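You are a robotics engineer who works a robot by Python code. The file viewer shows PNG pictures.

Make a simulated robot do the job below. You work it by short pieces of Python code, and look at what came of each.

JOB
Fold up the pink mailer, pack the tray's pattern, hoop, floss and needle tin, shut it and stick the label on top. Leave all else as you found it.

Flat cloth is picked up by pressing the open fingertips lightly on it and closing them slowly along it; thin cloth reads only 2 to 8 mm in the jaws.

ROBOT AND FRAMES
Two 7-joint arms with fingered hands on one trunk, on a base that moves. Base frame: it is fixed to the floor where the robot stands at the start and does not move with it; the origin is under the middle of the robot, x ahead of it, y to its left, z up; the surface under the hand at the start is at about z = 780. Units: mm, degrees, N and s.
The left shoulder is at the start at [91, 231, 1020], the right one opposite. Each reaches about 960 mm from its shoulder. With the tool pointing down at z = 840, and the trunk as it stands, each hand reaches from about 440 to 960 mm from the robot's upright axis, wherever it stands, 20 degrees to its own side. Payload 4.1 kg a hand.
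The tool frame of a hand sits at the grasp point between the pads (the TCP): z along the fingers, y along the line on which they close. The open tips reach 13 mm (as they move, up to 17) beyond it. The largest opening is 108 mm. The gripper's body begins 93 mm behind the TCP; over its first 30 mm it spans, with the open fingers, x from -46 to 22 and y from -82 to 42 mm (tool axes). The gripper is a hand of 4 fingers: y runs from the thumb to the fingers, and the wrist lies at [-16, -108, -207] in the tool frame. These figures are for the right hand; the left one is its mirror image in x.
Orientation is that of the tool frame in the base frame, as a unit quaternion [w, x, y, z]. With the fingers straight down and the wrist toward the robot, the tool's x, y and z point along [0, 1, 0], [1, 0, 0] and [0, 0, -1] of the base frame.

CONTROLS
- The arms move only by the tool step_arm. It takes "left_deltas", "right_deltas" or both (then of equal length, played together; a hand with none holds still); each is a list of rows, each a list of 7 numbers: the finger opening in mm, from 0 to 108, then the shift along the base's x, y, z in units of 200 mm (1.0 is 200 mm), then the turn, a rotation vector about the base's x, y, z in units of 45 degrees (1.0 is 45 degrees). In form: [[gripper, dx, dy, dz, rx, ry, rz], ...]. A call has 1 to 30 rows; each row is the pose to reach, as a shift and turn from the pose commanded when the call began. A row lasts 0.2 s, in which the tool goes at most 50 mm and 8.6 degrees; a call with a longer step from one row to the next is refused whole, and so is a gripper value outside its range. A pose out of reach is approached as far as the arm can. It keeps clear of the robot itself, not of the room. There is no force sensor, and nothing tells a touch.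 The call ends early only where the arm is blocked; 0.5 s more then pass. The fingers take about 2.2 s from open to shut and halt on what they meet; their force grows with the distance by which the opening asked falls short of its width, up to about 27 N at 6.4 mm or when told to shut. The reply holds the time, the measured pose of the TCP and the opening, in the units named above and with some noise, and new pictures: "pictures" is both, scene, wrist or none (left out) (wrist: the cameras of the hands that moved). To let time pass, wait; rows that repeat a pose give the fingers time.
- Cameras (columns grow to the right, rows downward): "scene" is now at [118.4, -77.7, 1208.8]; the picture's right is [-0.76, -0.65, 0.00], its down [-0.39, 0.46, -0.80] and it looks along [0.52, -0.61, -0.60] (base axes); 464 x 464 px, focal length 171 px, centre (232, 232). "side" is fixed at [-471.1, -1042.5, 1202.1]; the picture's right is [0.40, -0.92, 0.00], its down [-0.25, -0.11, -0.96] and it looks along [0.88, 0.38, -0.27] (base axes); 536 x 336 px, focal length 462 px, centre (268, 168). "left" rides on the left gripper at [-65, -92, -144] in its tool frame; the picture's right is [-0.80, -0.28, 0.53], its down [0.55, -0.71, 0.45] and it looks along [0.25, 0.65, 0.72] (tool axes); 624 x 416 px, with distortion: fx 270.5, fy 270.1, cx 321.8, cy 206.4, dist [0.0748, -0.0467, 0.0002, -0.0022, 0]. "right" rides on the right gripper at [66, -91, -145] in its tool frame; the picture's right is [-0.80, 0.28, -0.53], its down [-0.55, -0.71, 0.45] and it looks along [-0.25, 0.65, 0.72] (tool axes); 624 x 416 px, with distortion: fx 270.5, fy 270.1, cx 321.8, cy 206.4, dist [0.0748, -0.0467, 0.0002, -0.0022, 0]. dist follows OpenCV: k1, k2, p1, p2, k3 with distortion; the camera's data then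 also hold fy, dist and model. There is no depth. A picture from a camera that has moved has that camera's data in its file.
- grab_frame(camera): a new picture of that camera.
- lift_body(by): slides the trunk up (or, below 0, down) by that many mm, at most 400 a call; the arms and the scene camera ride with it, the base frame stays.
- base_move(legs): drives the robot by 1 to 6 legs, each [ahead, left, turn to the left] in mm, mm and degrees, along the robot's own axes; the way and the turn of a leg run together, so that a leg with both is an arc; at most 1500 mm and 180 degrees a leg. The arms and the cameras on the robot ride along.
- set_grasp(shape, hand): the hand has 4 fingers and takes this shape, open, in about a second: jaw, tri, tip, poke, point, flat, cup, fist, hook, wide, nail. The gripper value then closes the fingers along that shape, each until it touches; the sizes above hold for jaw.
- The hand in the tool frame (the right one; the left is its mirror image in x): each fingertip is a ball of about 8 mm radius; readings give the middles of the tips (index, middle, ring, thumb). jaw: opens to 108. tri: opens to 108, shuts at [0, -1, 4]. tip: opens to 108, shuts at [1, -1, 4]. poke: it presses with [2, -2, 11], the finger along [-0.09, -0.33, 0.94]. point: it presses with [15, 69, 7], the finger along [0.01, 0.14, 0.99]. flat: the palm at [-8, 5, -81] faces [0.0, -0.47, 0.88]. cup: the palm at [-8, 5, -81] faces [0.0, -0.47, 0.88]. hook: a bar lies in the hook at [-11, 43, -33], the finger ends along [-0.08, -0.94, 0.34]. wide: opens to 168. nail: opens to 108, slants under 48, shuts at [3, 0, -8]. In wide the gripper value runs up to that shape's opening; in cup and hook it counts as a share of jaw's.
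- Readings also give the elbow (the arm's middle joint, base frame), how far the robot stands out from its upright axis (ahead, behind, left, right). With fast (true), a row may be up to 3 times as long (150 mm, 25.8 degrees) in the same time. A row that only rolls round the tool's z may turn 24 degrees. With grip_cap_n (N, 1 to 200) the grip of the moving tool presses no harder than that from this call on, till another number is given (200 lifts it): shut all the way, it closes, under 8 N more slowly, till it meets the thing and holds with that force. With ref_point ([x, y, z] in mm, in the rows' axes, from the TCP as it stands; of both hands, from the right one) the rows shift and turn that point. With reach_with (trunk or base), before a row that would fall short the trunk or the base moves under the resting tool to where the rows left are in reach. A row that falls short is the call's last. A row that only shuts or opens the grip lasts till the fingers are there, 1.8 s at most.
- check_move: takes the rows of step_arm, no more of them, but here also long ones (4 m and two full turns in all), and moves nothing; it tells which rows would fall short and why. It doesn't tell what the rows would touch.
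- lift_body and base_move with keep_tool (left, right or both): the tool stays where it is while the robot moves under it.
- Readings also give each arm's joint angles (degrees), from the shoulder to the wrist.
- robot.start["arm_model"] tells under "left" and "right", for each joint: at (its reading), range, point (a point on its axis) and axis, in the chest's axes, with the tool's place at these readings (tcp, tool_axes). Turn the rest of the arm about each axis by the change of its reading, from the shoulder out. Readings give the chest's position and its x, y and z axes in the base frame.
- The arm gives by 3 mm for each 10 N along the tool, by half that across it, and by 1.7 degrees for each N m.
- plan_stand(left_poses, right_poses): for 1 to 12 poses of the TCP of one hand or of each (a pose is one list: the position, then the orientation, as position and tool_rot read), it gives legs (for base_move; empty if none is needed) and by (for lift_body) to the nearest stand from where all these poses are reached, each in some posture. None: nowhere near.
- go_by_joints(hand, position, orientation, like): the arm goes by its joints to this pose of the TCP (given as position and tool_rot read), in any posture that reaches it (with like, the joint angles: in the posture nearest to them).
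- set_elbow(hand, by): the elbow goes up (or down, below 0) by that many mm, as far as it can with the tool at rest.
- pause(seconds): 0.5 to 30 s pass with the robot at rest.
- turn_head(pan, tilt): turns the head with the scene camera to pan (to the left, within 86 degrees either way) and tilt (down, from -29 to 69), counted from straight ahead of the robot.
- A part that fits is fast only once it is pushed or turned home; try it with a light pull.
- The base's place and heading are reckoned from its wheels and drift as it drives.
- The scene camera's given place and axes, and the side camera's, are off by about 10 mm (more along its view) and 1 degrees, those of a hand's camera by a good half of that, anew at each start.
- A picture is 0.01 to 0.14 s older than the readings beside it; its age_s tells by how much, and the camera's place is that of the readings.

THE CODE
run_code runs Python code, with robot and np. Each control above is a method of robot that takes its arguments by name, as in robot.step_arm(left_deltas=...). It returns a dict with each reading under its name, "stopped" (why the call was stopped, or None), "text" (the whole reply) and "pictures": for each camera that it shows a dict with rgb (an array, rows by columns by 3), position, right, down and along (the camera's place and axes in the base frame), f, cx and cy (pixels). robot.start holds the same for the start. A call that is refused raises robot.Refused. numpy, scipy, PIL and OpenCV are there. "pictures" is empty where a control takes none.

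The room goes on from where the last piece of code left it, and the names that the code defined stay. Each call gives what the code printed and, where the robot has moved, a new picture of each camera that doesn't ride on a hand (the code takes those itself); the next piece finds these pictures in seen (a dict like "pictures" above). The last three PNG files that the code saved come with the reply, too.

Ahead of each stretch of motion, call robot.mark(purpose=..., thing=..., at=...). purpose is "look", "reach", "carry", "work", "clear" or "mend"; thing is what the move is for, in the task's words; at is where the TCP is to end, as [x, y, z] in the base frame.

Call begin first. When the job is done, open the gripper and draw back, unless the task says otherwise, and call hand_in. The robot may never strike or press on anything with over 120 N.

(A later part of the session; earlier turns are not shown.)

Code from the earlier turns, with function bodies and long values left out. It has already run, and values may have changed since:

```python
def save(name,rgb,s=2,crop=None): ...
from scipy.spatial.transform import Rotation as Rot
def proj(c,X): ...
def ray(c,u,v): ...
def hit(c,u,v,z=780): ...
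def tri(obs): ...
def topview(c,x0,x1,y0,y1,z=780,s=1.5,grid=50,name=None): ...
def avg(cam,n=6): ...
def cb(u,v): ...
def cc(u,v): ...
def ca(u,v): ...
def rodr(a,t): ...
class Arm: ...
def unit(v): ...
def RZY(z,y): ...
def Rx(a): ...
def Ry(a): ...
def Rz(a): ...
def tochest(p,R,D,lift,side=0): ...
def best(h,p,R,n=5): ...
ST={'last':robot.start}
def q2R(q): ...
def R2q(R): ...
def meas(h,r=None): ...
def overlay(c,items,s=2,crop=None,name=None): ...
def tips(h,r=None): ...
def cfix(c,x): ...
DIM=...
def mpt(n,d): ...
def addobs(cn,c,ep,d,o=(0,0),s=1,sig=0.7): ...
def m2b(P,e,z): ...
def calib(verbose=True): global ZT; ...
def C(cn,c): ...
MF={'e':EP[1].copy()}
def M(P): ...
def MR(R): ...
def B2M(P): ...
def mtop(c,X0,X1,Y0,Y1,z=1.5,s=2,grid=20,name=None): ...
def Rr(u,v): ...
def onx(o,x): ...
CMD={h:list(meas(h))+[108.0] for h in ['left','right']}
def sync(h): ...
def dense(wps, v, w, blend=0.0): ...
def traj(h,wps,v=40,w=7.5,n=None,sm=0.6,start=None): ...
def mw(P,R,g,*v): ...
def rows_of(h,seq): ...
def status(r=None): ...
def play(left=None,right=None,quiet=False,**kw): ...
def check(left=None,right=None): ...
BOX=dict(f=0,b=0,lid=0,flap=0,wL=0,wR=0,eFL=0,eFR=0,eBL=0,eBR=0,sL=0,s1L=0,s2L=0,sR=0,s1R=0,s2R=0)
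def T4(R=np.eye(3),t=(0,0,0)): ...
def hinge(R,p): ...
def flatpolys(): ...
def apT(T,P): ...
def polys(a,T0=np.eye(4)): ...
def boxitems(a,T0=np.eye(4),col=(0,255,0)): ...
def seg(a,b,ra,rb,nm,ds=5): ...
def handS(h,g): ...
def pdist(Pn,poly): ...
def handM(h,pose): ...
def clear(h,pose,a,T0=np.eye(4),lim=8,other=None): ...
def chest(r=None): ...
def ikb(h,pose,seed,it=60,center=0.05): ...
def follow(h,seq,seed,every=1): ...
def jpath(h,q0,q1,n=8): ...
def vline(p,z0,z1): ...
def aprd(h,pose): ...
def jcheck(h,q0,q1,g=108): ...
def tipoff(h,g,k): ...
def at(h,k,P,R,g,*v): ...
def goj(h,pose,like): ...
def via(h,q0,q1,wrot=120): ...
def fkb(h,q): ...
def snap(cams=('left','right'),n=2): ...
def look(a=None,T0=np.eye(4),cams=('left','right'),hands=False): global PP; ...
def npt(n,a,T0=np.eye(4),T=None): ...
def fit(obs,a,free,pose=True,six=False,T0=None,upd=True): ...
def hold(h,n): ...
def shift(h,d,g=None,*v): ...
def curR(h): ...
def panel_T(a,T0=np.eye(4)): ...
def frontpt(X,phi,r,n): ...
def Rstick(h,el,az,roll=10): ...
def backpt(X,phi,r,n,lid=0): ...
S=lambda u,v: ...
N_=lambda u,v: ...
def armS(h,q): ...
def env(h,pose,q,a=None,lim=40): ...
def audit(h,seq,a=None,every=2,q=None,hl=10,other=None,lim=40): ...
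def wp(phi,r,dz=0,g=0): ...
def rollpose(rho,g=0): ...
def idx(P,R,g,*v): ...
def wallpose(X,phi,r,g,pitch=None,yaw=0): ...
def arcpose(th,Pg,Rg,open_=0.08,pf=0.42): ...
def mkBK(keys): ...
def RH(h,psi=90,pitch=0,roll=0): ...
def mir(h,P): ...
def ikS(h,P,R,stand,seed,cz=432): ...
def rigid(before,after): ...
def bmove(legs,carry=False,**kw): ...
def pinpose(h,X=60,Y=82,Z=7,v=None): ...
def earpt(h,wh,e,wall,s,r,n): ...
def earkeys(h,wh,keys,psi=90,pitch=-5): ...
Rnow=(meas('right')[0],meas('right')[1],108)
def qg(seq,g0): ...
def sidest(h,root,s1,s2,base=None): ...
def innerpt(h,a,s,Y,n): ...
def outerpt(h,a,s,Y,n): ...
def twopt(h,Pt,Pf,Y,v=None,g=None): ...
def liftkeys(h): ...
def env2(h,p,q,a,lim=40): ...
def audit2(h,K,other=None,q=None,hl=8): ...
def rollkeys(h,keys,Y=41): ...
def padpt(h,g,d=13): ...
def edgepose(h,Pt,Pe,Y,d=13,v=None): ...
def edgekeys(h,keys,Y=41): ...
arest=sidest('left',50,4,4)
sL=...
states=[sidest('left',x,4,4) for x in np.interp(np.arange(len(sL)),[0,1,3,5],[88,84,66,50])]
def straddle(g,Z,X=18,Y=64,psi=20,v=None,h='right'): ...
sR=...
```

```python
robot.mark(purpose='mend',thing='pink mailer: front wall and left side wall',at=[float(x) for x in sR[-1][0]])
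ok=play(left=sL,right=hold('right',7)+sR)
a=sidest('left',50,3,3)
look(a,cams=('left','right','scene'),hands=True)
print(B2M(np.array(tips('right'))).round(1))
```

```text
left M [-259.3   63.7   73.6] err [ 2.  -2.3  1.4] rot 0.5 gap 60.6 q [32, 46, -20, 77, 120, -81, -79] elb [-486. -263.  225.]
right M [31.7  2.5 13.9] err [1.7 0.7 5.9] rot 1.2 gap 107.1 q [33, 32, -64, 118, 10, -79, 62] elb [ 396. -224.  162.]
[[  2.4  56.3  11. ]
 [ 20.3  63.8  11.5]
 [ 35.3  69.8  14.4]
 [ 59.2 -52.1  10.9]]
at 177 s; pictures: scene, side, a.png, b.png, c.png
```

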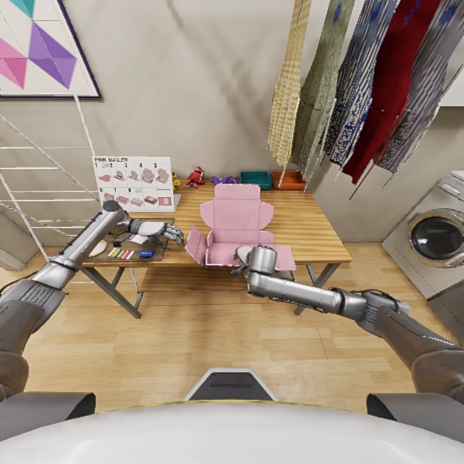

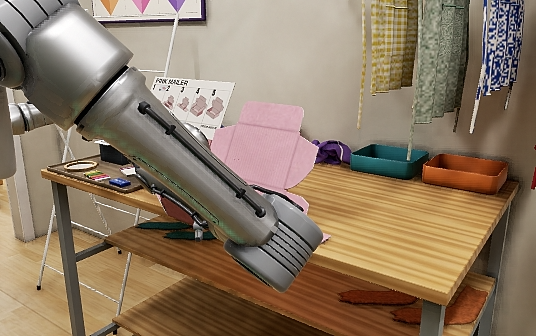

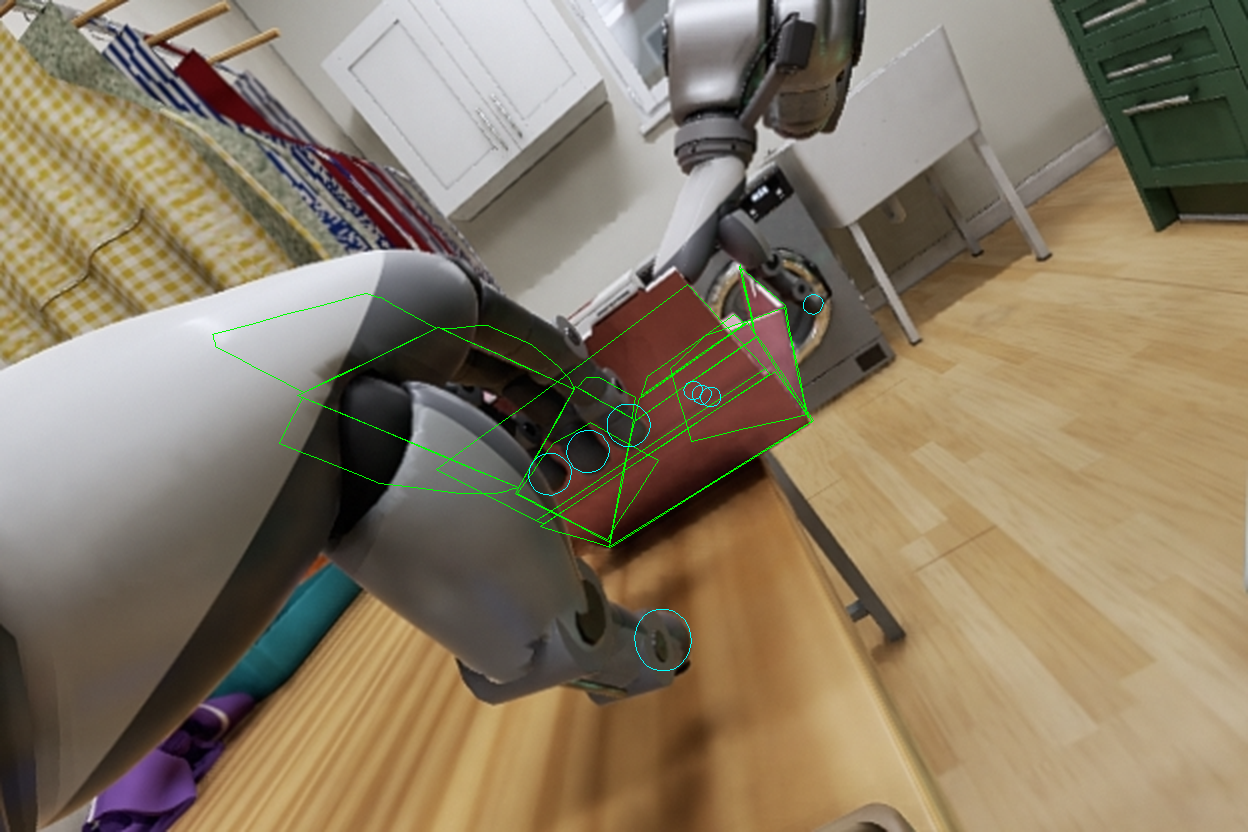

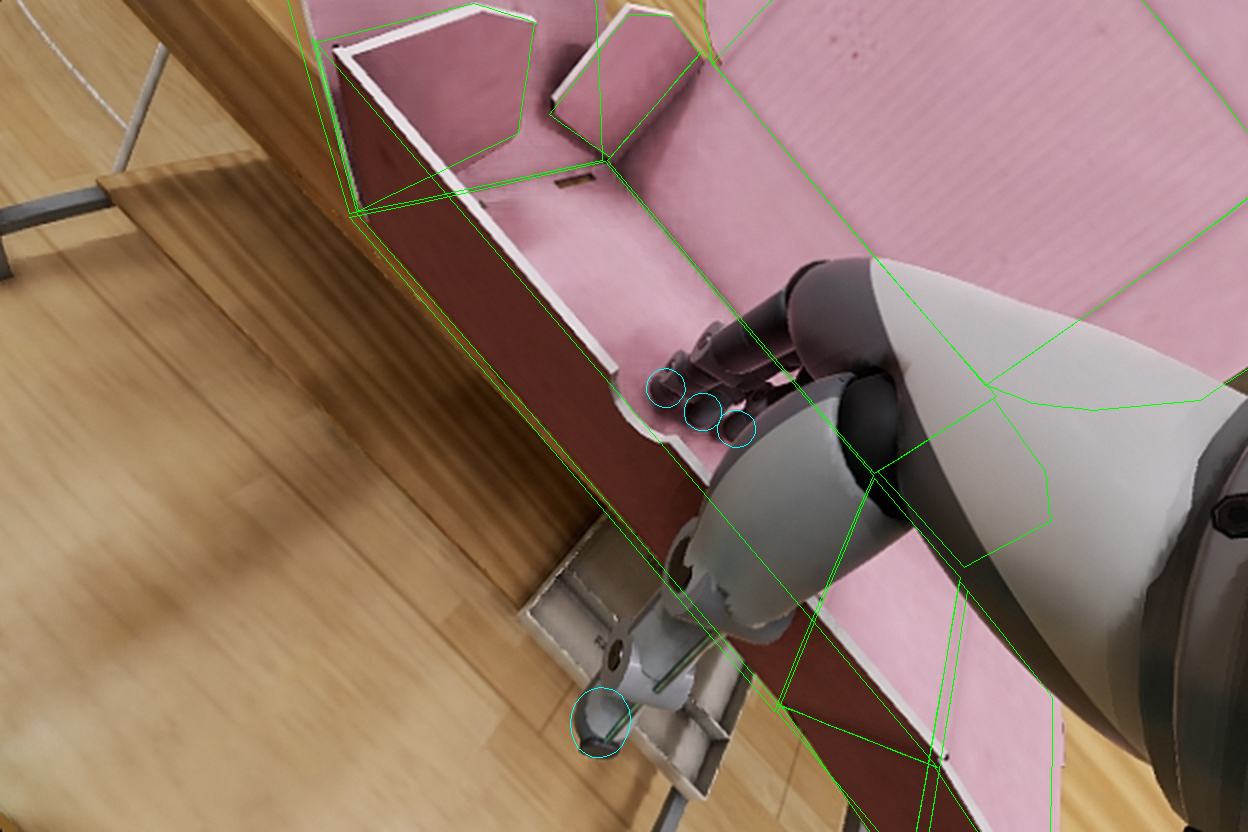

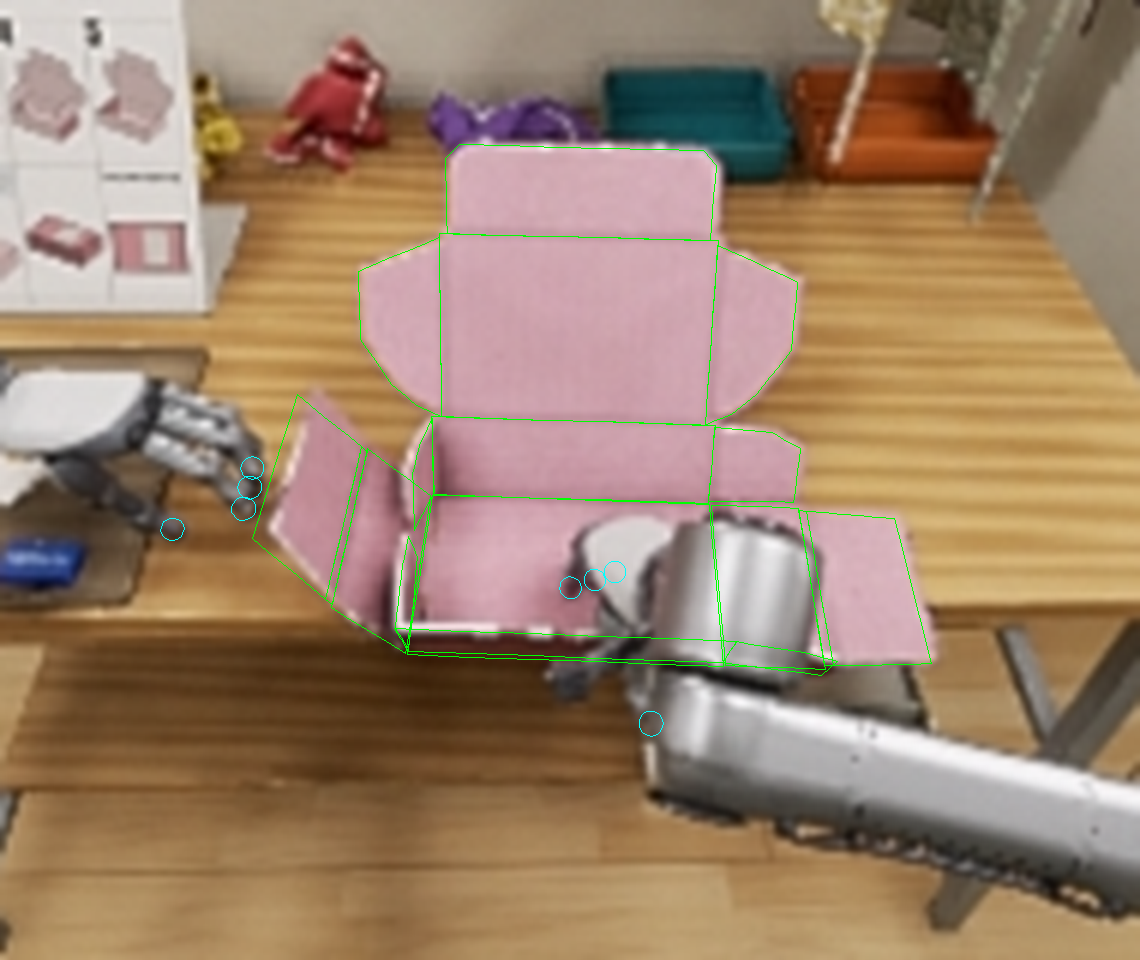

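```python
a=sidest('left',50,3,3)
obs=[('right',PP['right'],{'LeF4':(334,48),'LeF3':(478,4),'LeF2':(536,21),'LeF1':(519,132),'LeB1':(551,101),'LeB2':(628,5),'LeB3':(671,14),'LeB4':(702,53)},(0,0),2),
     ('left',PP['left'],{'LF':(810,420),'LiF':(677,268),'LeF4':(779,305),'ReF2':(742,266)},(0,0),2)]
try:
    T=fit(obs,a,['f','b','eFL','eBL','sL','s1L'],upd=False)
except Exception as e: print(e)
for g in (108,90,75,65,57,52):
    for f in (70,75,80,85,90):
        b=dict(BOX); b['f']=f
        p=straddle(g,14); c=clear('right',p,b,lim=30)
        print(g,f,{str(k):v for k,v in c.items() if k.startswith('f/')},end=' | ')
    print()
```

```text
pose [ 360.4 -514.8  -15.5] shift in M [3.  2.2] dth 0.5 {'f': np.float64(70.0), 'b': np.float64(65.3), 'eFL': np.float64(86.1), 'eBL': np.float64(80.2), 'sL': np.float64(47.3), 's1L': np.float64(18.5)} 
 rms 1.36 [(('left', 'ReF2'), [-1.9, 5.3])]
108 70 {'f/thumb': 6.1} | 108 75 {'f/thumb': 11.5} | 108 80 {'f/palm': 28.3, 'f/thumb': 17.2} | 108 85 {'f/index': 29.0, 'f/palm': 25.1, 'f/thumb': 23.1} | 108 90 {'f/index': 23.2, 'f/palm': 21.9, 'f/thumb': 29.0} | 
90 70 {'f/thumb': -4.0} | 90 75 {'f/thumb': 1.7} | 90 80 {'f/thumb': 7.3} | 90 85 {'f/palm': 28.5, 'f/thumb': 13.2} | 90 90 {'f/palm': 26.2, 'f/thumb': 19.3} | 
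75 70 {'f/thumb': -11.6} | 75 75 {'f/thumb': -6.6} | 75 80 {'f/thumb': -0.9} | 75 85 {'f/thumb': 5.0} | 75 90 {'f/palm': 28.6, 'f/thumb': 11.0} | 
65 70 {'f/thumb': -11.5} | 65 75 {'f/thumb': -12.1} | 65 80 {'f/thumb': -6.2} | 65 85 {'f/thumb': -0.5} | 65 90 {'f/thumb': 5.5} | 
57 70 {'f/thumb': -10.5} | 57 75 {'f/thumb': -11.7} | 57 80 {'f/thumb': -10.4} | 57 85 {'f/thumb': -4.9} | 57 90 {'f/thumb': 0.7} | 
52 70 {'f/thumb': -9.1} | 52 75 {'f/thumb': -10.6} | 52 80 {'f/thumb': -12.5} | 52 85 {'f/thumb': -7.6} | 52 90 {'f/thumb': -3.8} |
at 177 s; pictures: none, as the robot has not moved
```

```python
seq=[straddle(g,8+1.5*(108-g)/51) for g in (101,92,83,75,68,63,59)]
robot.mark(purpose='work',thing='pink mailer: front wall',at=[float(x) for x in seq[-1][0]])
ok=play(right=seq)
a=sidest('left',47,9,9); a['f']=88
look(a,cams=('left','right','scene'),hands=True)
print(B2M(np.array(tips('right'))).round(1))
```

```text
left M [-259.5   64.    73.4] err [ 1.8 -2.   1.2] rot 0.6 gap 60.6 q [32, 46, -20, 77, 120, -81, -78] elb [-486. -263.  225.]
right M [22.7 26.  14.7] err [1.1 1.  5.3] rot 0.9 gap 79.8 q [35, 31, -63, 114, 12, -78, 61] elb [ 382. -210.  166.]
[[  2.6  60.1  11.1]
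 [ 18.9  64.8  12.6]
 [ 34.7  69.6  15. ]
 [ 42.4 -14.7   9. ]]
at 179 s; pictures: scene, side, a.png, b.png, c.png
```

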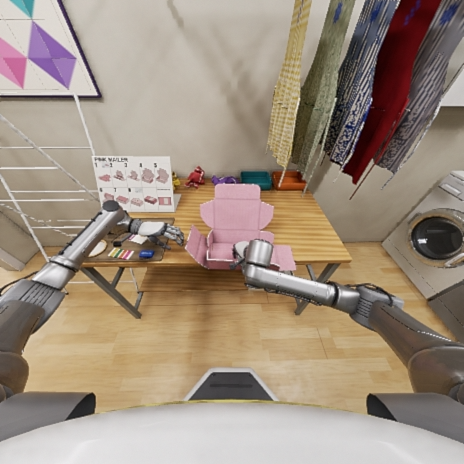

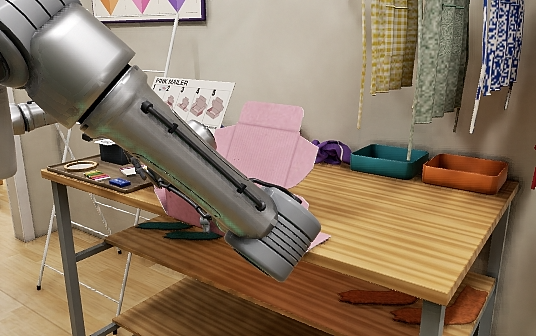

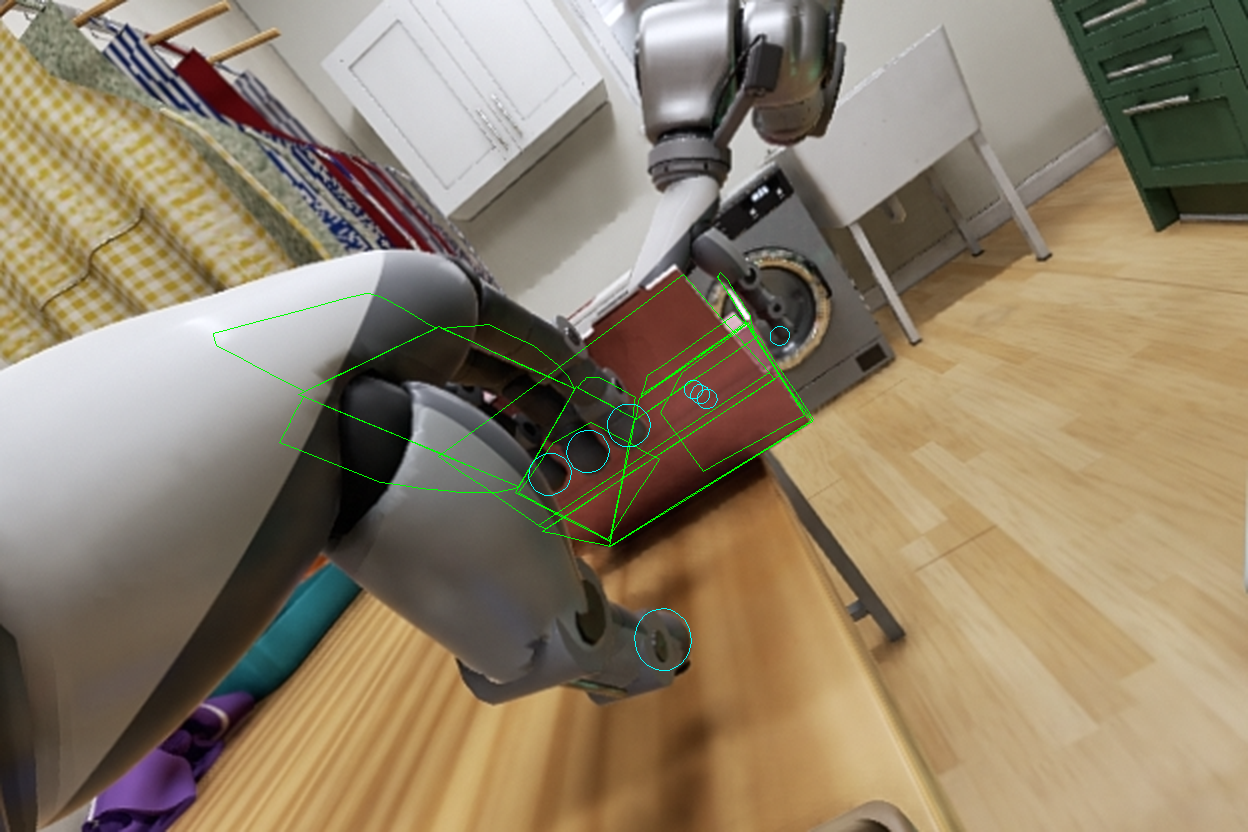

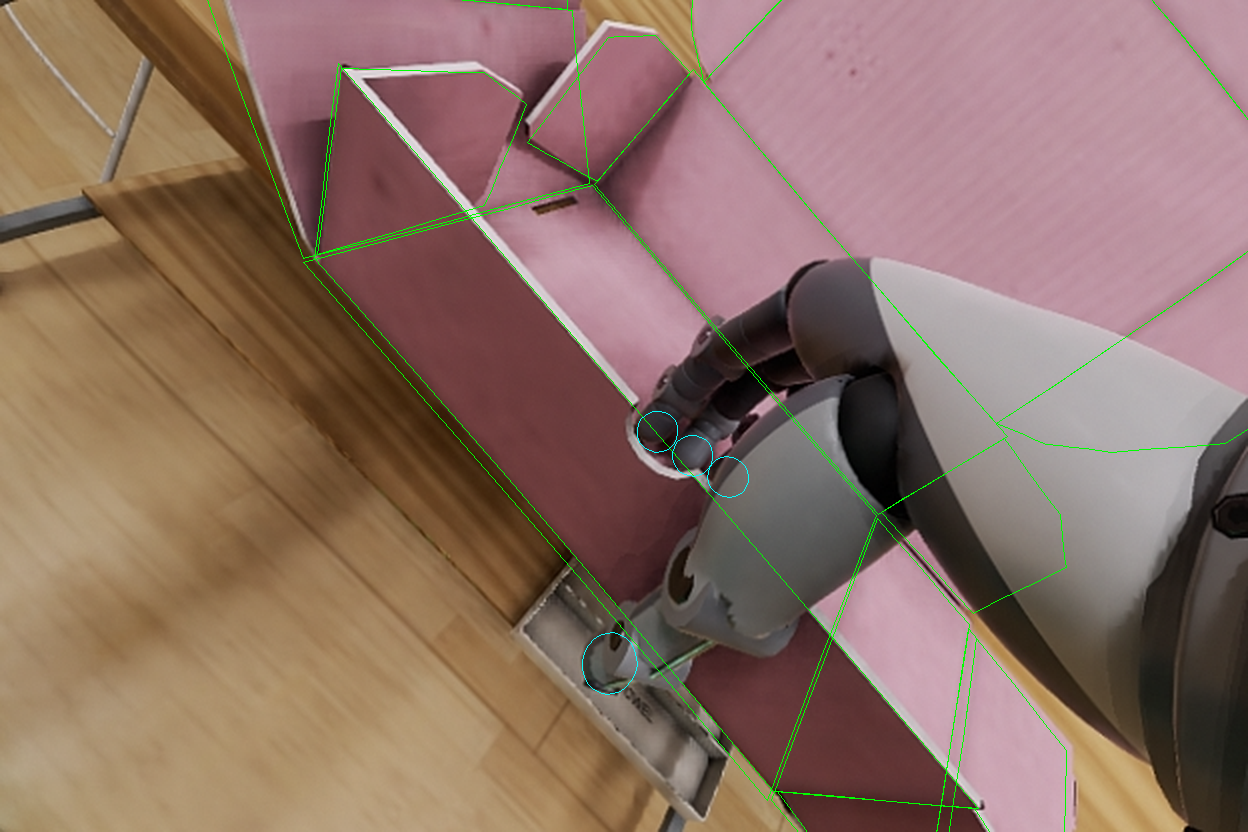

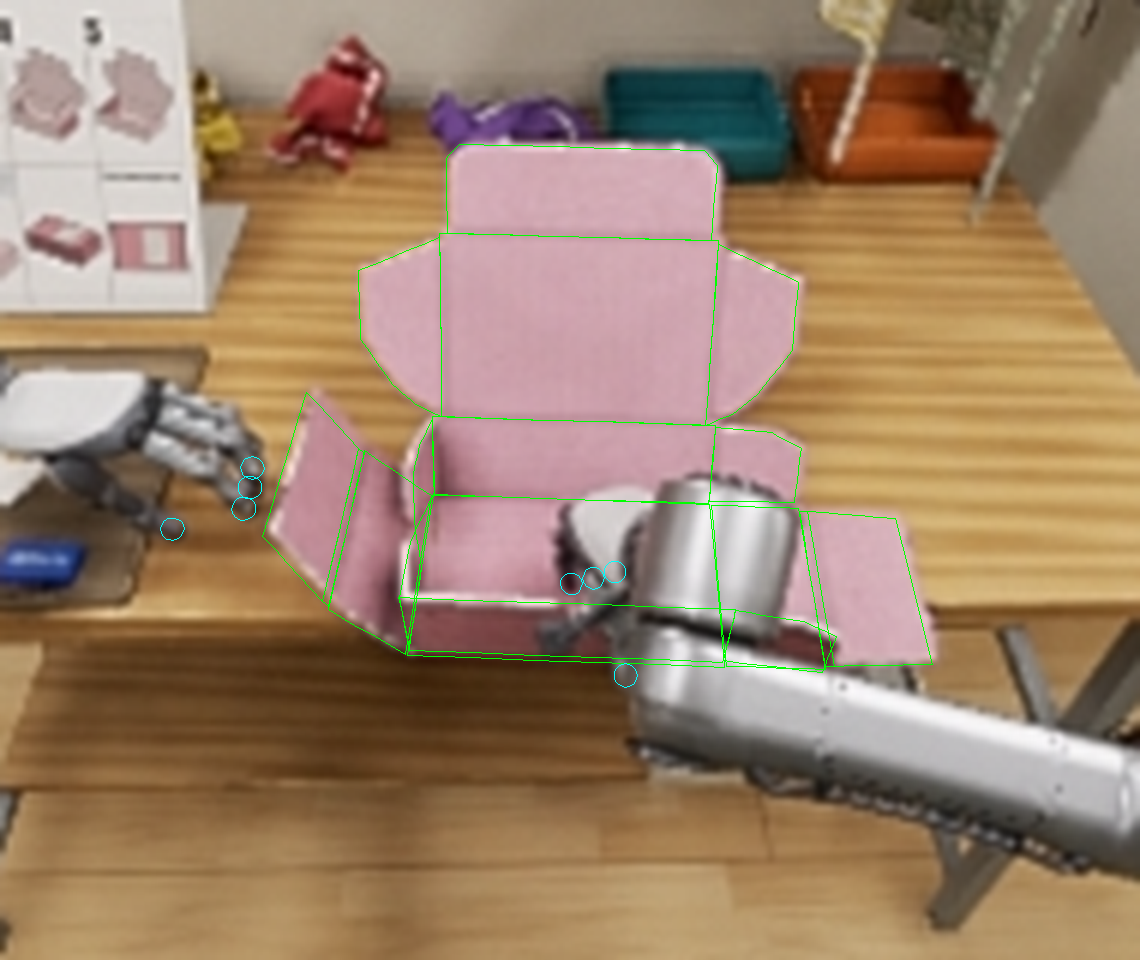

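```python
print([j['range'] for j in robot.start['arm_model']['left']['joints']] if 'joints' in robot.start['arm_model']['left'] else robot.start['arm_model']['left'].keys())
print(ST['last']['text'][:1500])
BOX.update(f=88,b=66,eFL=88,eBL=82)
def pushkeys(h,keys,Y=66):
    K=[]
    for root,s1,s2,s,pit,g,v in keys:
        a=sidest(h,root,s1,s2); R=RH(h,90,pit); P=innerpt(h,a,s,0,8)-R@tipoff(h,g,'middle'); P[1]=Y
        K.append((mw(P,R,g,v),a))
    return K
KP=pushkeys('left',[(47,9,9,64,40,60,20),(60,11,11,63,41,60,20),(75,14,14,61,42,60,20),(90,16,16,59,42,60,18),(91,24,24,57,42,60,12),(91,31,31,56,42,60,10),(91,38,38,55,42,60,8)])
q=audit2('left',KP,other=CMD['right'])
for p,a in KP: print(B2M(p[0]+p[1]@tipoff('left',p[2],'thumb')).round(1),B2M(p[0]+p[1]@tipoff('left',p[2],'middle')).round(1))
KR=rollkeys('left',[(91,38,38,55,42,8,8),(91,45,45,54,40,8,8),(91,55,55,53,36,8,8),(91,65,65,52,32,8,8),(91,75,75,51,28,8,8),(90,83,83,50,26,8,8),(90,90,90,49,24,8,8)],66)
q=audit2('left',KR,q=q)
```

```text
dict_keys(['at', 'range', 'point', 'axis', 'slides', 'tcp', 'tool_axes'])
time_s: 179.2
left_position: [492.0, -279.4, 853.8]
left_tool_rot: [0.282, 0.95, -0.128, -0.04]
left_finger_gap: 60.6
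left_shape: jaw
left_fingertips: [[-9.1, 38.1, 3.7], [9.9, 38.4, 3.0], [27.0, 37.7, 0.5], [3.7, -37.5, 2.5]]
left_joint angles: [32.5, 45.5, -20.0, 77.3, 120.2, -81.2, -78.5]
left_elbow: [239.5, 28.5, 1005.2]
right_position: [377.9, -540.3, 795.1]
right_tool_rot: [0.005, 0.681, 0.732, 0.006]
right_finger_gap: 79.8
right_shape: jaw
right_fingertips: [[7.2, 38.8, 4.2], [-9.8, 37.6, 2.7], [-26.3, 36.8, 0.3], [-4.5, -45.1, 5.0]]
right_joint angles: [35.2, 30.8, -63.4, 114.5, 12.3, -77.8, 61.1]
right_elbow: [52.3, -821.0, 946.3]
right joints allow a turn about the tool's z of: [60.0, -240.0]
trunk travel left (down, up): [-719.0, 221.0]
robot x, y, heading: [-157.5, -374.3, -13.9]
stands out: [678.0, 289.0, 566.0, 457.0]
chest position: [-154.6, -374.2, 1212.2]
chest axes: [[0.9711, -0.2387, -0.0034], [0.2387, 0.9711, -0.0009], [0.0035, 0.0001, 1.0]]
head pan, tilt: [0.0, 44.9]
[-234.   66.   92.] 60 [32, 41, -14, 77, 121, -84, -78]  {} {'s2L/index': 0.8, 's2L/middle': -0.0, 's2L/ring': 1.3}
[-202.   66.  108.] 60 [31, 38, -12, 82, 118, -82, -73]  {} {'s2L/index': 0.6, 's2L/middle': -0.0, 's2L/ring': 2.4}
[-160.   66.  115.] 60 [31, 35, -13, 86, 115, -79, -69]  {} {'s2L/index': 0.3, 's2L/middle': -0.0, 's2L/ring': 3.4}
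[-121.   66.  111.] 60 [31, 31, -14, 88, 111, -76, -67]  {} {'s2L/index': 0.1, 's2L/middle': -0.0, 's2L/ring': 3.9}
[-106.   66.  100.] 60 [30, 29, -15, 87, 110, -76, -68]  {} {'s2L/index': -0.2, 's2L/middle': -0.0, 's2L/ring': 4.0}
[-96.  66.  89.] 60 [30, 28, -15, 86, 108, -76, -68]  {} {'eFL/thumb': 1.6, 'sL/thumb': -0.8, 's1L/thumb': 5.2, 's2L/index': -0.4, 's2L/middle': -0.0, 's2L/ring': 3.8}
[-90.  66.  76.] 60 [30, 27, -15, 85, 108, -75, -70]  {} {'eFL/thumb': -5.3, 'sL/thumb': -7.4, 's2L/index': -0.5, 's2L/middle': -0.0, 's2L/ring': 3.4}
[-260.    69.4   63.9] [-200.8   76.   111.9]
[-227.3   69.4   80. ] [-169.   76.  129.]
[-184.9   69.4   86.6] [-127.4   76.   136.6]
[-146.1   69.4   82.1] [-88.7  76.  132.1]
[-130.5   69.4   71.1] [-73.1  76.  121.1]
[-121.2   69.4   60. ] [-63.7  76.  110. ]
[-114.8   69.4   47.2] [-57.4  76.   97.2]
   pitch 41 g 69
   pitch 33 g 64
   pitch 23 g 56
   pitch 14 g 45
   pitch 5 g 32
   pitch 0 g 19
   pitch -4 g 7
[-93.  66.  74.] 69 [30, 27, -16, 85, 107, -75, -69]  {} {'eFL/thumb': 2.2, 'sL/thumb': -0.0, 's2L/index': -0.6, 's2L/middle': -0.0, 's2L/ring': 3.4}
[-91.  66.  67.] 64 [32, 29, -21, 89, 101, -73, -64]  {} {'eFL/thumb': 2.3, 'sL/thumb': -0.0, 's2L/index': -0.6, 's2L/middle': -0.0, 's2L/ring': 3.2}
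[-91.  66.  55.] 56 [35, 32, -28, 92, 94, -71, -57]  {} {'eFL/thumb': 2.3, 'sL/thumb': -0.0, 's2L/index': -0.7, 's2L/middle': -0.0, 's2L/ring': 2.7}
[-94.  66.  45.] 45 [38, 34, -35, 95, 88, -70, -50]  {} {'eFL/thumb': 2.4, 'sL/thumb': -0.0, 's2L/index': -0.6, 's2L/middle': -0.0, 's2L/ring': 2.1}
[-99.  66.  36.] 32 [42, 36, -42, 96, 84, -70, -45]  {} {'eFL/thumb': 2.5, 'sL/thumb': -0.0, 's2L/index': -0.4, 's2L/middle': -0.0, 's2L/ring': 1.5}
[-105.   66.   31.] 19 [45, 37, -47, 96, 81, -70, -41]  {'tbl/index': 18} {'eFL/thumb': 3.0, 'sL/thumb': -0.0, 's2L/index': -0.3, 's2L/middle': -0.0, 's2L/ring': 0.9}
[-110.   66.   28.] 7 [47, 38, -51, 97, 80, -69, -39]  {'tbl/index': 14} {'eFL/index': 3.4, 'eFL/middle': 4.4, 'eFL/thumb': 3.0, 'eBL/ring': 4.6, 'sL/index': 6.4, 'sL/middle': 6.5, 'sL/ring': 6.7, 'sL/thumb': -0.0, 's2L/index': -0.1, 's2L/middle': -0.0, 's2L/ring': 0.2, 's2L/thumb': 6.5}
at 179 s; pictures: none, as the robot has not moved
```

```python
print(robot.start['arm_model']['left']['range'])
K2=rollkeys('left',[(91,31,31,56,56,9,10)],66)
sq=qg(traj('left',[k[0] for k in KP[:5]+K2]),CMD['left'][2])
print(len(sq))
robot.mark(purpose='work',thing='pink mailer: left side wall',at=[float(x) for x in sq[-1][0]])
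ok=play(left=sq,right=[straddle(55.5,9.5)])
a=K2[0][1]
look(a,cams=('left','right','scene'),hands=True)
print(B2M(np.array(tips('left'))).round(1))
```

```text
[[-66.0, 170.0], [-23.0, 147.0], [-147.0, 147.0], [2.0, 144.0], [-164.0, 164.0], [-115.0, 115.0], [-172.0, 172.0]]
   pitch 43 g 63
13
left M [-98.9  67.6  89.4] err [-1.8  1.6  2.1] rot 0.4 gap 64.3 q [33, 35, -24, 86, 118, -68, -72] elb [-424. -243.  185.]
right M [22.4 28.2 14.8] err [1.4 1.5 5.3] rot 1.1 gap 54.7 q [35, 31, -63, 114, 12, -78, 61] elb [ 385. -208.  165.]
[[ -66.7   59.5  113.2]
 [ -65.9   77.5  114.1]
 [ -69.7   94.5  116.7]
 [-126.5   71.2   59.8]]
at 182 s; pictures: scene, side, a.png, b.png, c.png
```

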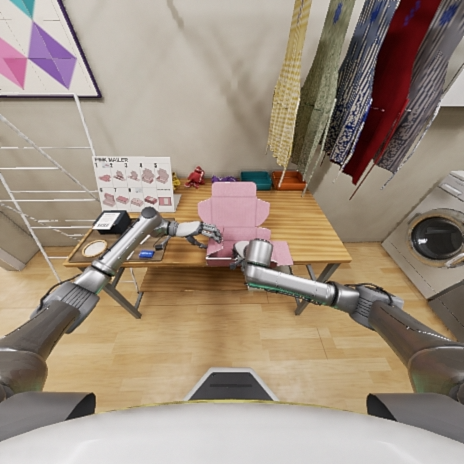

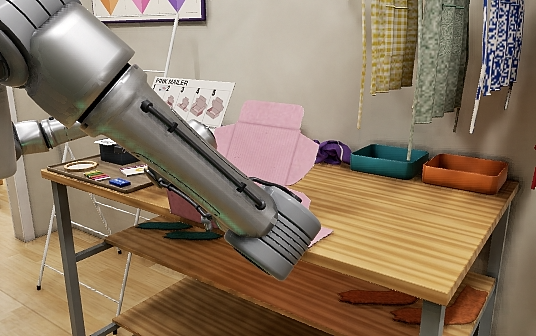

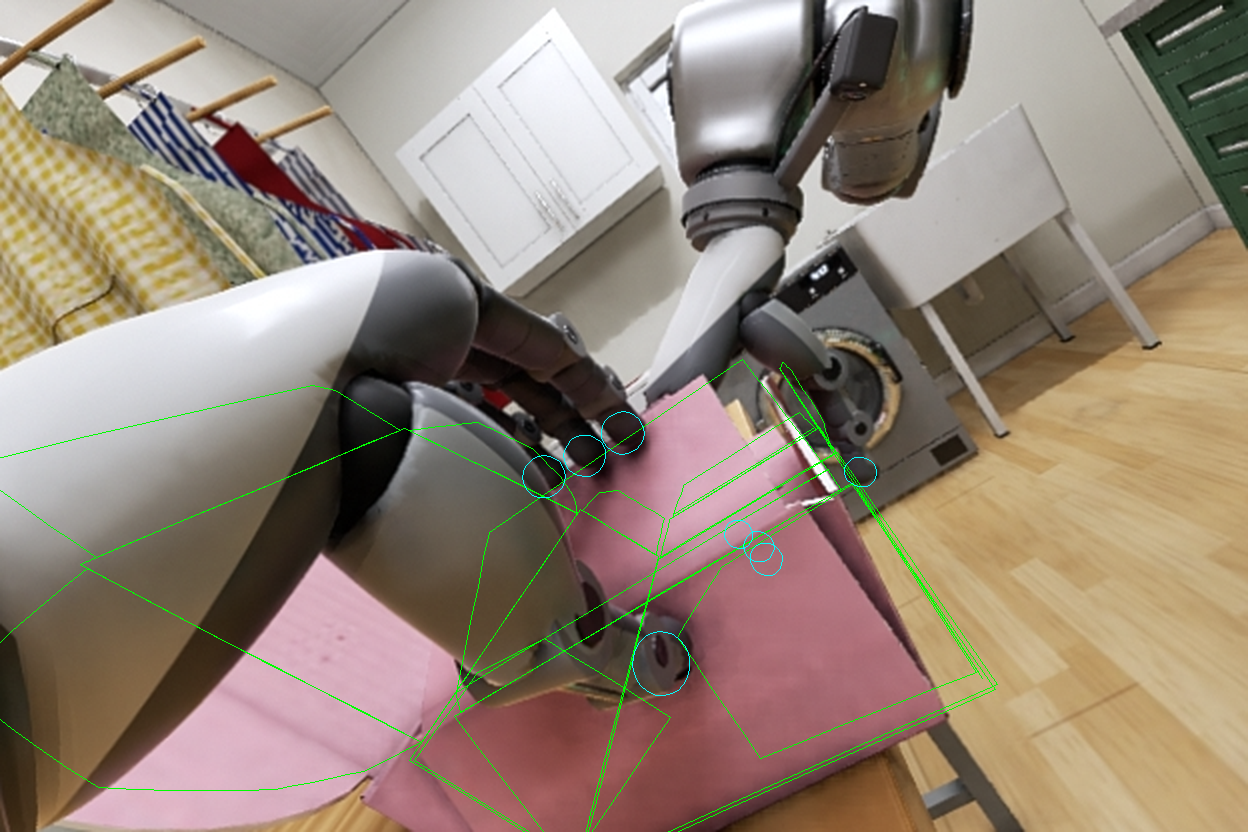

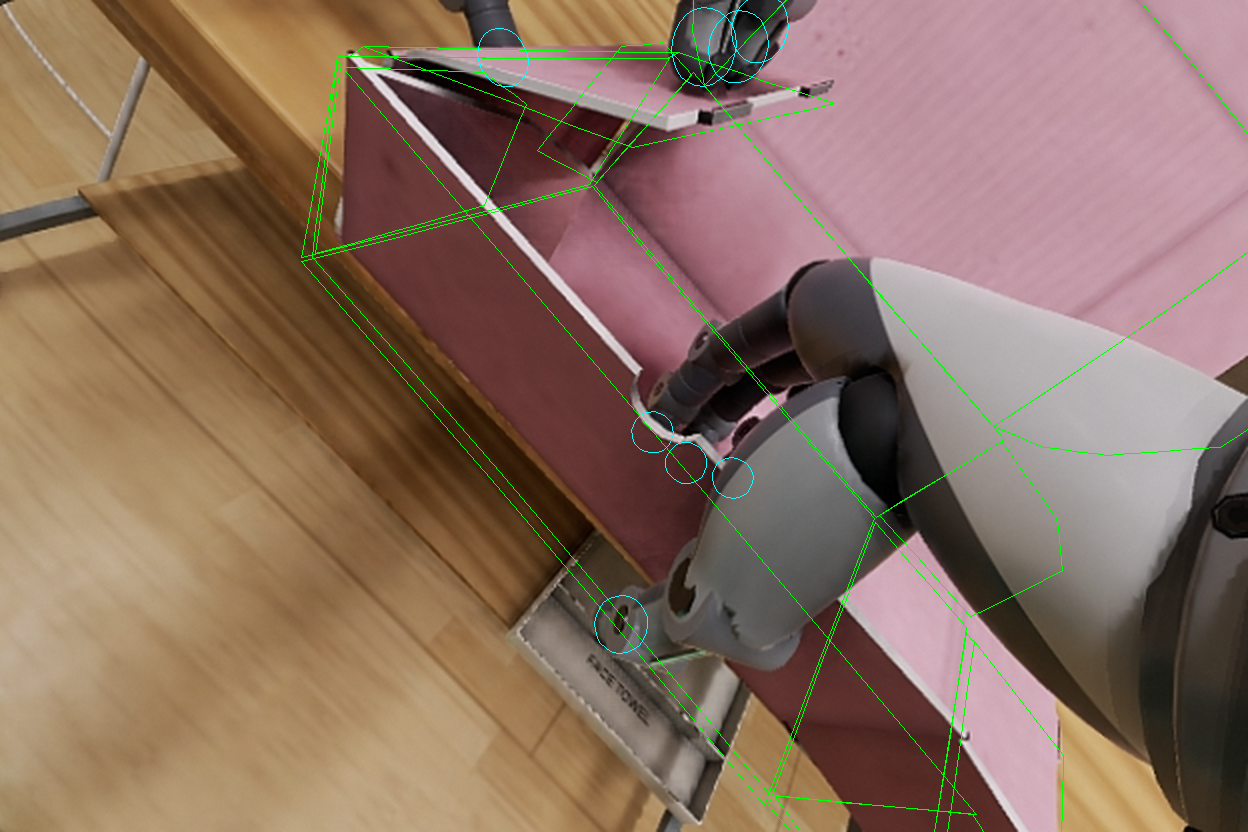

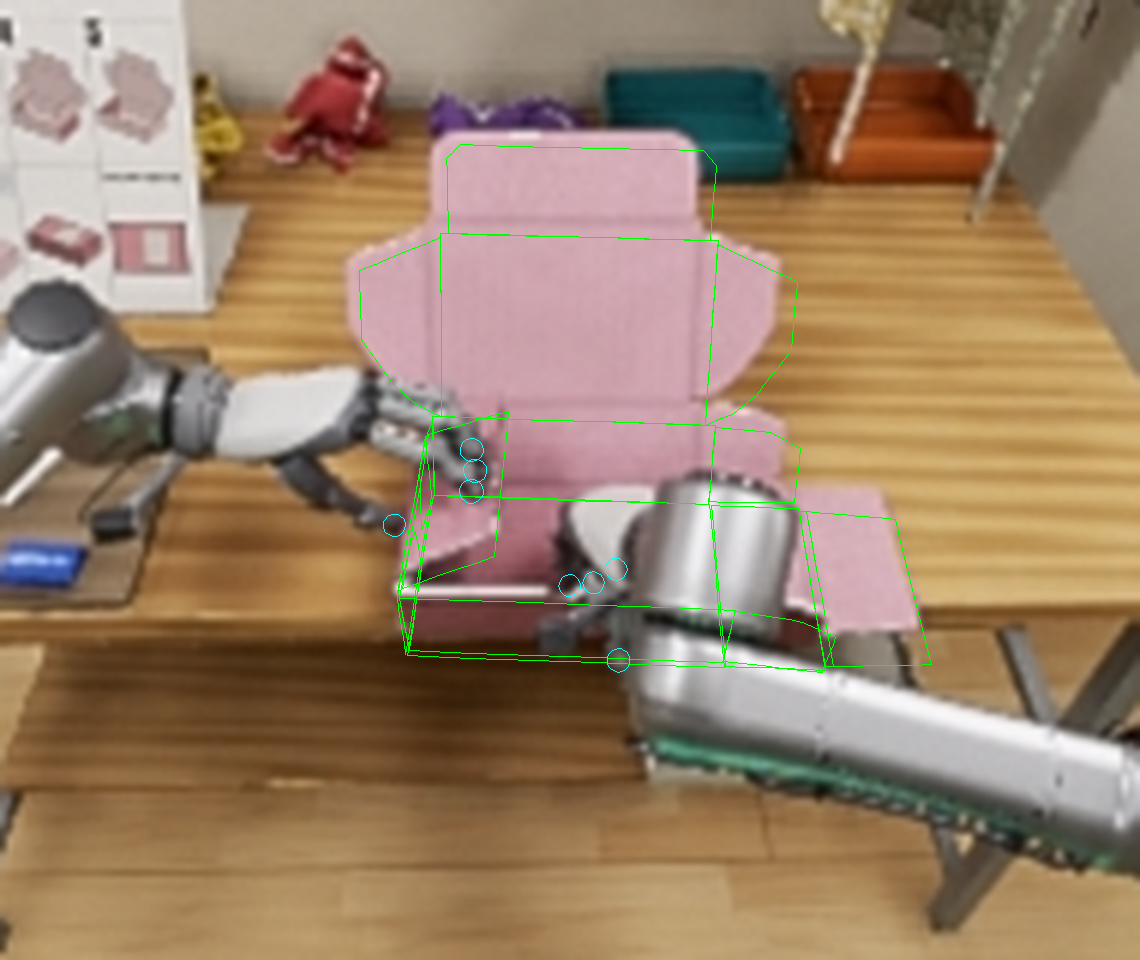

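```python
a=dict(K2[0][1])
obs=[('right',PP['right'],{'LeF4':(349,55),'LF':(338,232),'LiF=':(668,123),'LiB=':(833,86),'Ln':(638,371),'ReF4':(966,737),'LB':(597,172)},(0,0),2),
     ('left',PP['left'],{'LF-':(947,716),'LiF-':(703,375),'LeF4':(834,494),'LB-':(364,797)},(0,0),2),
     ('scene',PP['scene'],{'RiF':(916,628),'RiB':(882,488),'Rw2':(779,258),'Lw2':(347,262),'Rf0':(698,218),'Lf0':(430,218)},(140,160),6)]
T=fit(obs,a,['f','b','sL','s1L','s2L','lid'],upd=False)
overlay(C('right',PP['right']),[],4,(140,0,440,200),'a.png')
overlay(C('left',PP['left']),[],4,(280,150,520,416),'b.png')
print(ST['last']['text'][:900])
```

```text
pose [ 379.1 -512.3  -13.9] shift in M [-4.6 19.5] dth 2.1 {'f': np.float64(80.3), 'b': np.float64(63.1), 'sL': np.float64(92.3), 's1L': np.float64(28.5), 's2L': np.float64(31.9), 'lid': np.float64(-0.4)} 
 rms 18.32 [(('right', 'LF'), [1.0, 2.7]), (('right', 'ReF4'), [1.5, 2.6]), (('right', 'LB'), [0.2, -2.9]), (('left', 'LF-'), [2.2, 3.3]), (('left', 'LiF-'), [-0.1, 4.8]), (('left', 'LeF4'), [1.0, 3.7]), (('left', 'LB-'), [86.1, 62.4])]
time_s: 182.3
left_position: [451.3, -434.8, 869.8]
left_tool_rot: [0.361, 0.923, -0.126, -0.051]
left_finger_gap: 64.3
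left_shape: jaw
left_fingertips: [[-8.4, 39.8, 4.4], [9.6, 41.1, 4.3], [26.6, 40.2, -0.2], [3.8, -40.3, 3.1]]
left_joint angles: [32.8, 34.7, -24.1, 85.9, 118.3, -67.8, -72.4]
left_elbow: [242.2, -37.0, 965.0]
right_position: [380.1, -540.6, 795.2]
right_tool_rot: [0.007, 0.68, 0.734, 0.006]
right_finger_gap: 54.7
right_shape: jaw
right_fingertips: [[9.1, 35.9, 4.1], [-8.7, 32.8, 4.2], [-27.7, 35.8, -0.8], [-2.9, -35.6, 2.6]]
right_joint angles: [35.4, 30.8, -63.4, 114.1, 12.2, -77.6, 60.9]
right_elbow: [53.0, -824.2, 945.1]
left joints allow a turn about the tool's z of: [130.0, -40.0]
right joints allow a turn about the tool's z of: [60.0, -190.0]
trunk travel left (down, up): [-719.0, 221.0]
robot x, y, heading: [-157.5, -374.3, -13.9]
stands out: [677.0, 289.0, 509.
at 182 s; pictures: a.png, b.png
```

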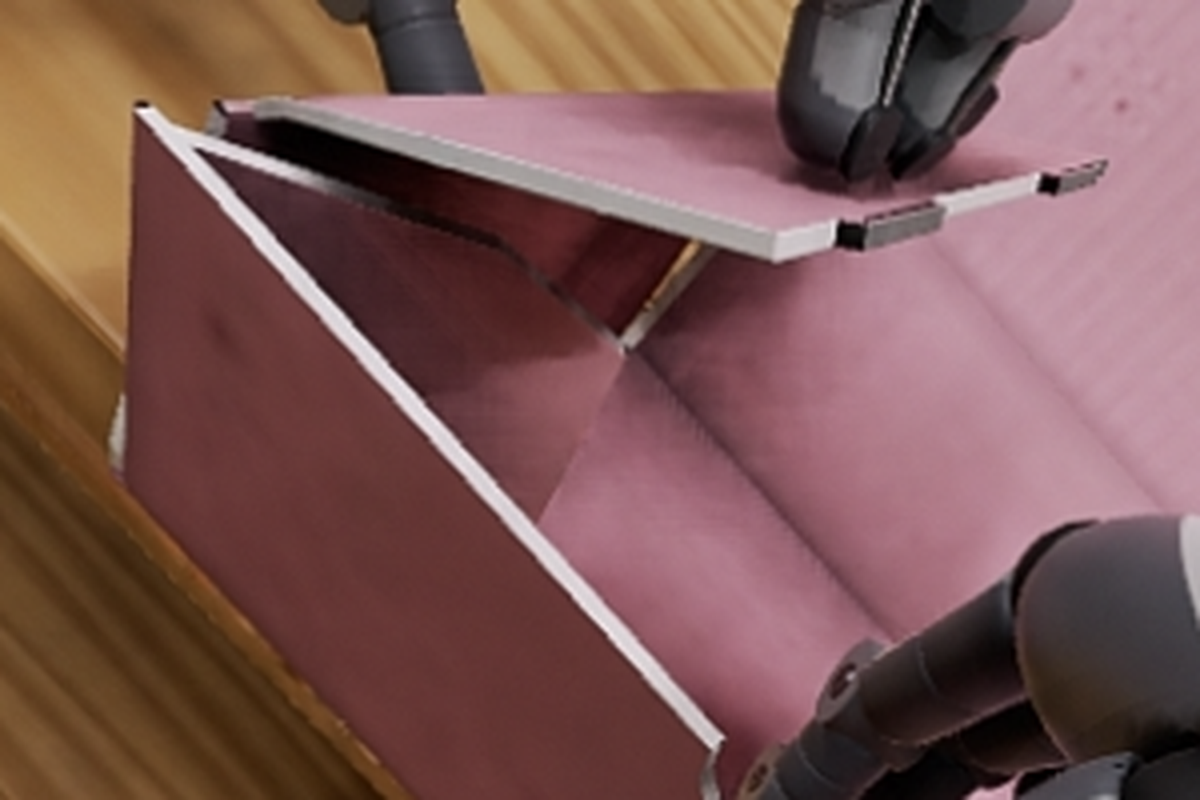

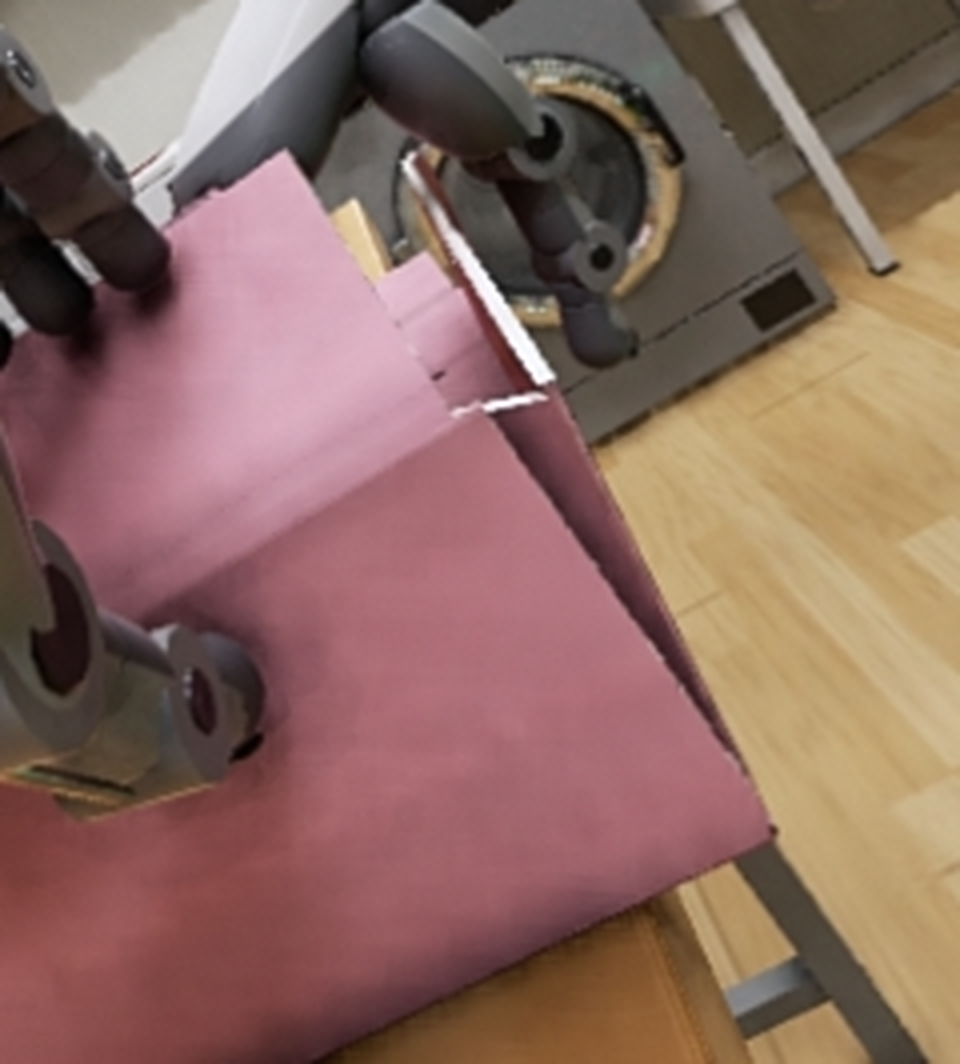

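```python
a=dict(K2[0][1])
obs=[('right',PP['right'],{'LeF4':(145,108),'LiF=':(776,246),'Ln':(722,740),'LoF':(220,108),'LeF2':(624,350),'LeF3':(500,243)},(140,0),4),
     ('right',PP['right'],{'ReF4':(966,737)},(0,0),2),
     ('left',PP['left'],{'LF-':(774,830),'LiF-':(286,150),'LoF-':(485,412),'LeF4-':(555,383)},(280,150),4),
     ('left',PP['left'],{'LeB4-':(364,797)},(0,0),2),
     ('scene',PP['scene'],{'RiF':(916,628),'RiB':(882,488),'Rw2':(779,258),'Lw2':(347,262),'Rf0':(698,218),'Lf0':(430,218)},(140,160),6)]
T=fit(obs,a,['f','b','sL','s1L','s2L','lid','eFL'],upd=True)
A1=dict(a); BOX.update(f=a['f'],b=a['b'],lid=a['lid'])
print(B2M(np.array(tips('right'))).round(1),B2M(np.array(tips('left'))).round(1))
def pivot(h,ang,ax,Pb,d=(0,0,0),base=None,v=None):
    p,R,g=(base or CMD[h])[:3]; Q=Rot.from_rotvec(np.radians(ang)*np.array(ax)).as_matrix()
    return (Pb+Q@(p-Pb)+MR(np.eye(3))@np.array(d,float),Q@R,g)+((v,) if v else ())
p,R,g=CMD['right']; Pb=p+R@(tipoff('right',g,'middle')+tipoff('right',g,'index'))/2
for ang in (0,6,10,14,18,22):
    po=pivot('right',ang,R[:,0],Pb); po=(po[0]+MR(np.eye(3))@[1.4,1.5,5.3],)+po[1:]
    print(ang,B2M(po[0]).round(),(MR(np.eye(3)).T@po[1][:,2]).round(2),[(f,{str(k):v for k,v in clear('right',po,dict(a,f=f),lim=15).items() if k.startswith('f/')}) for f in (80,89)])
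look(a,cams=('left','right'),hands=True);
```

```text
pose [ 377.3 -512.3  -13.4] shift in M [-4.1 17.8] dth 2.5 {'f': np.float64(82.2), 'b': np.float64(69.6), 'sL': np.float64(93.6), 's1L': np.float64(20.5), 's2L': np.float64(37.4), 'lid': np.float64(-10.8), 'eFL': np.float64(124.6)} 
 rms 1.57 [(('right', 'ReF4'), [3.1, 0.3]), (('left', 'LF-'), [6.3, 1.1]), (('left', 'LeF4-'), [2.1, 2.5])]
[[  7.2  40.8  11.3]
 [ 25.1  43.3  11.2]
 [ 42.3  51.8  16.3]
 [ 40.5 -23.7  11.6]] [[ -60.7   44.4  113.2]
 [ -59.1   62.4  114.1]
 [ -62.2   79.5  116.7]
 [-119.9   58.8   59.8]]
0 [27.  9. 15.] [ 0.  0. -1.] [(80, {'f/thumb': 6.2}), (89, {})]
6 [26. 10. 18.] [ 0.  -0.1 -1. ] [(80, {'f/thumb': 0.5}), (89, {'f/thumb': 11.4})]
10 [26. 11. 21.] [ 0.1 -0.2 -1. ] [(80, {'f/thumb': -2.8}), (89, {'f/thumb': 7.6})]
14 [26. 12. 23.] [ 0.1 -0.2 -1. ] [(80, {'f/thumb': -5.9}), (89, {'f/thumb': 4.1})]
18 [26. 13. 26.] [ 0.1 -0.3 -0.9] [(80, {'f/thumb': -8.8}), (89, {'f/thumb': 1.2})]
22 [25. 14. 28.] [ 0.1 -0.4 -0.9] [(80, {'f/thumb': -10.3}), (89, {'f/thumb': -1.8})]
at 182 s; pictures: a.png, b.png
```

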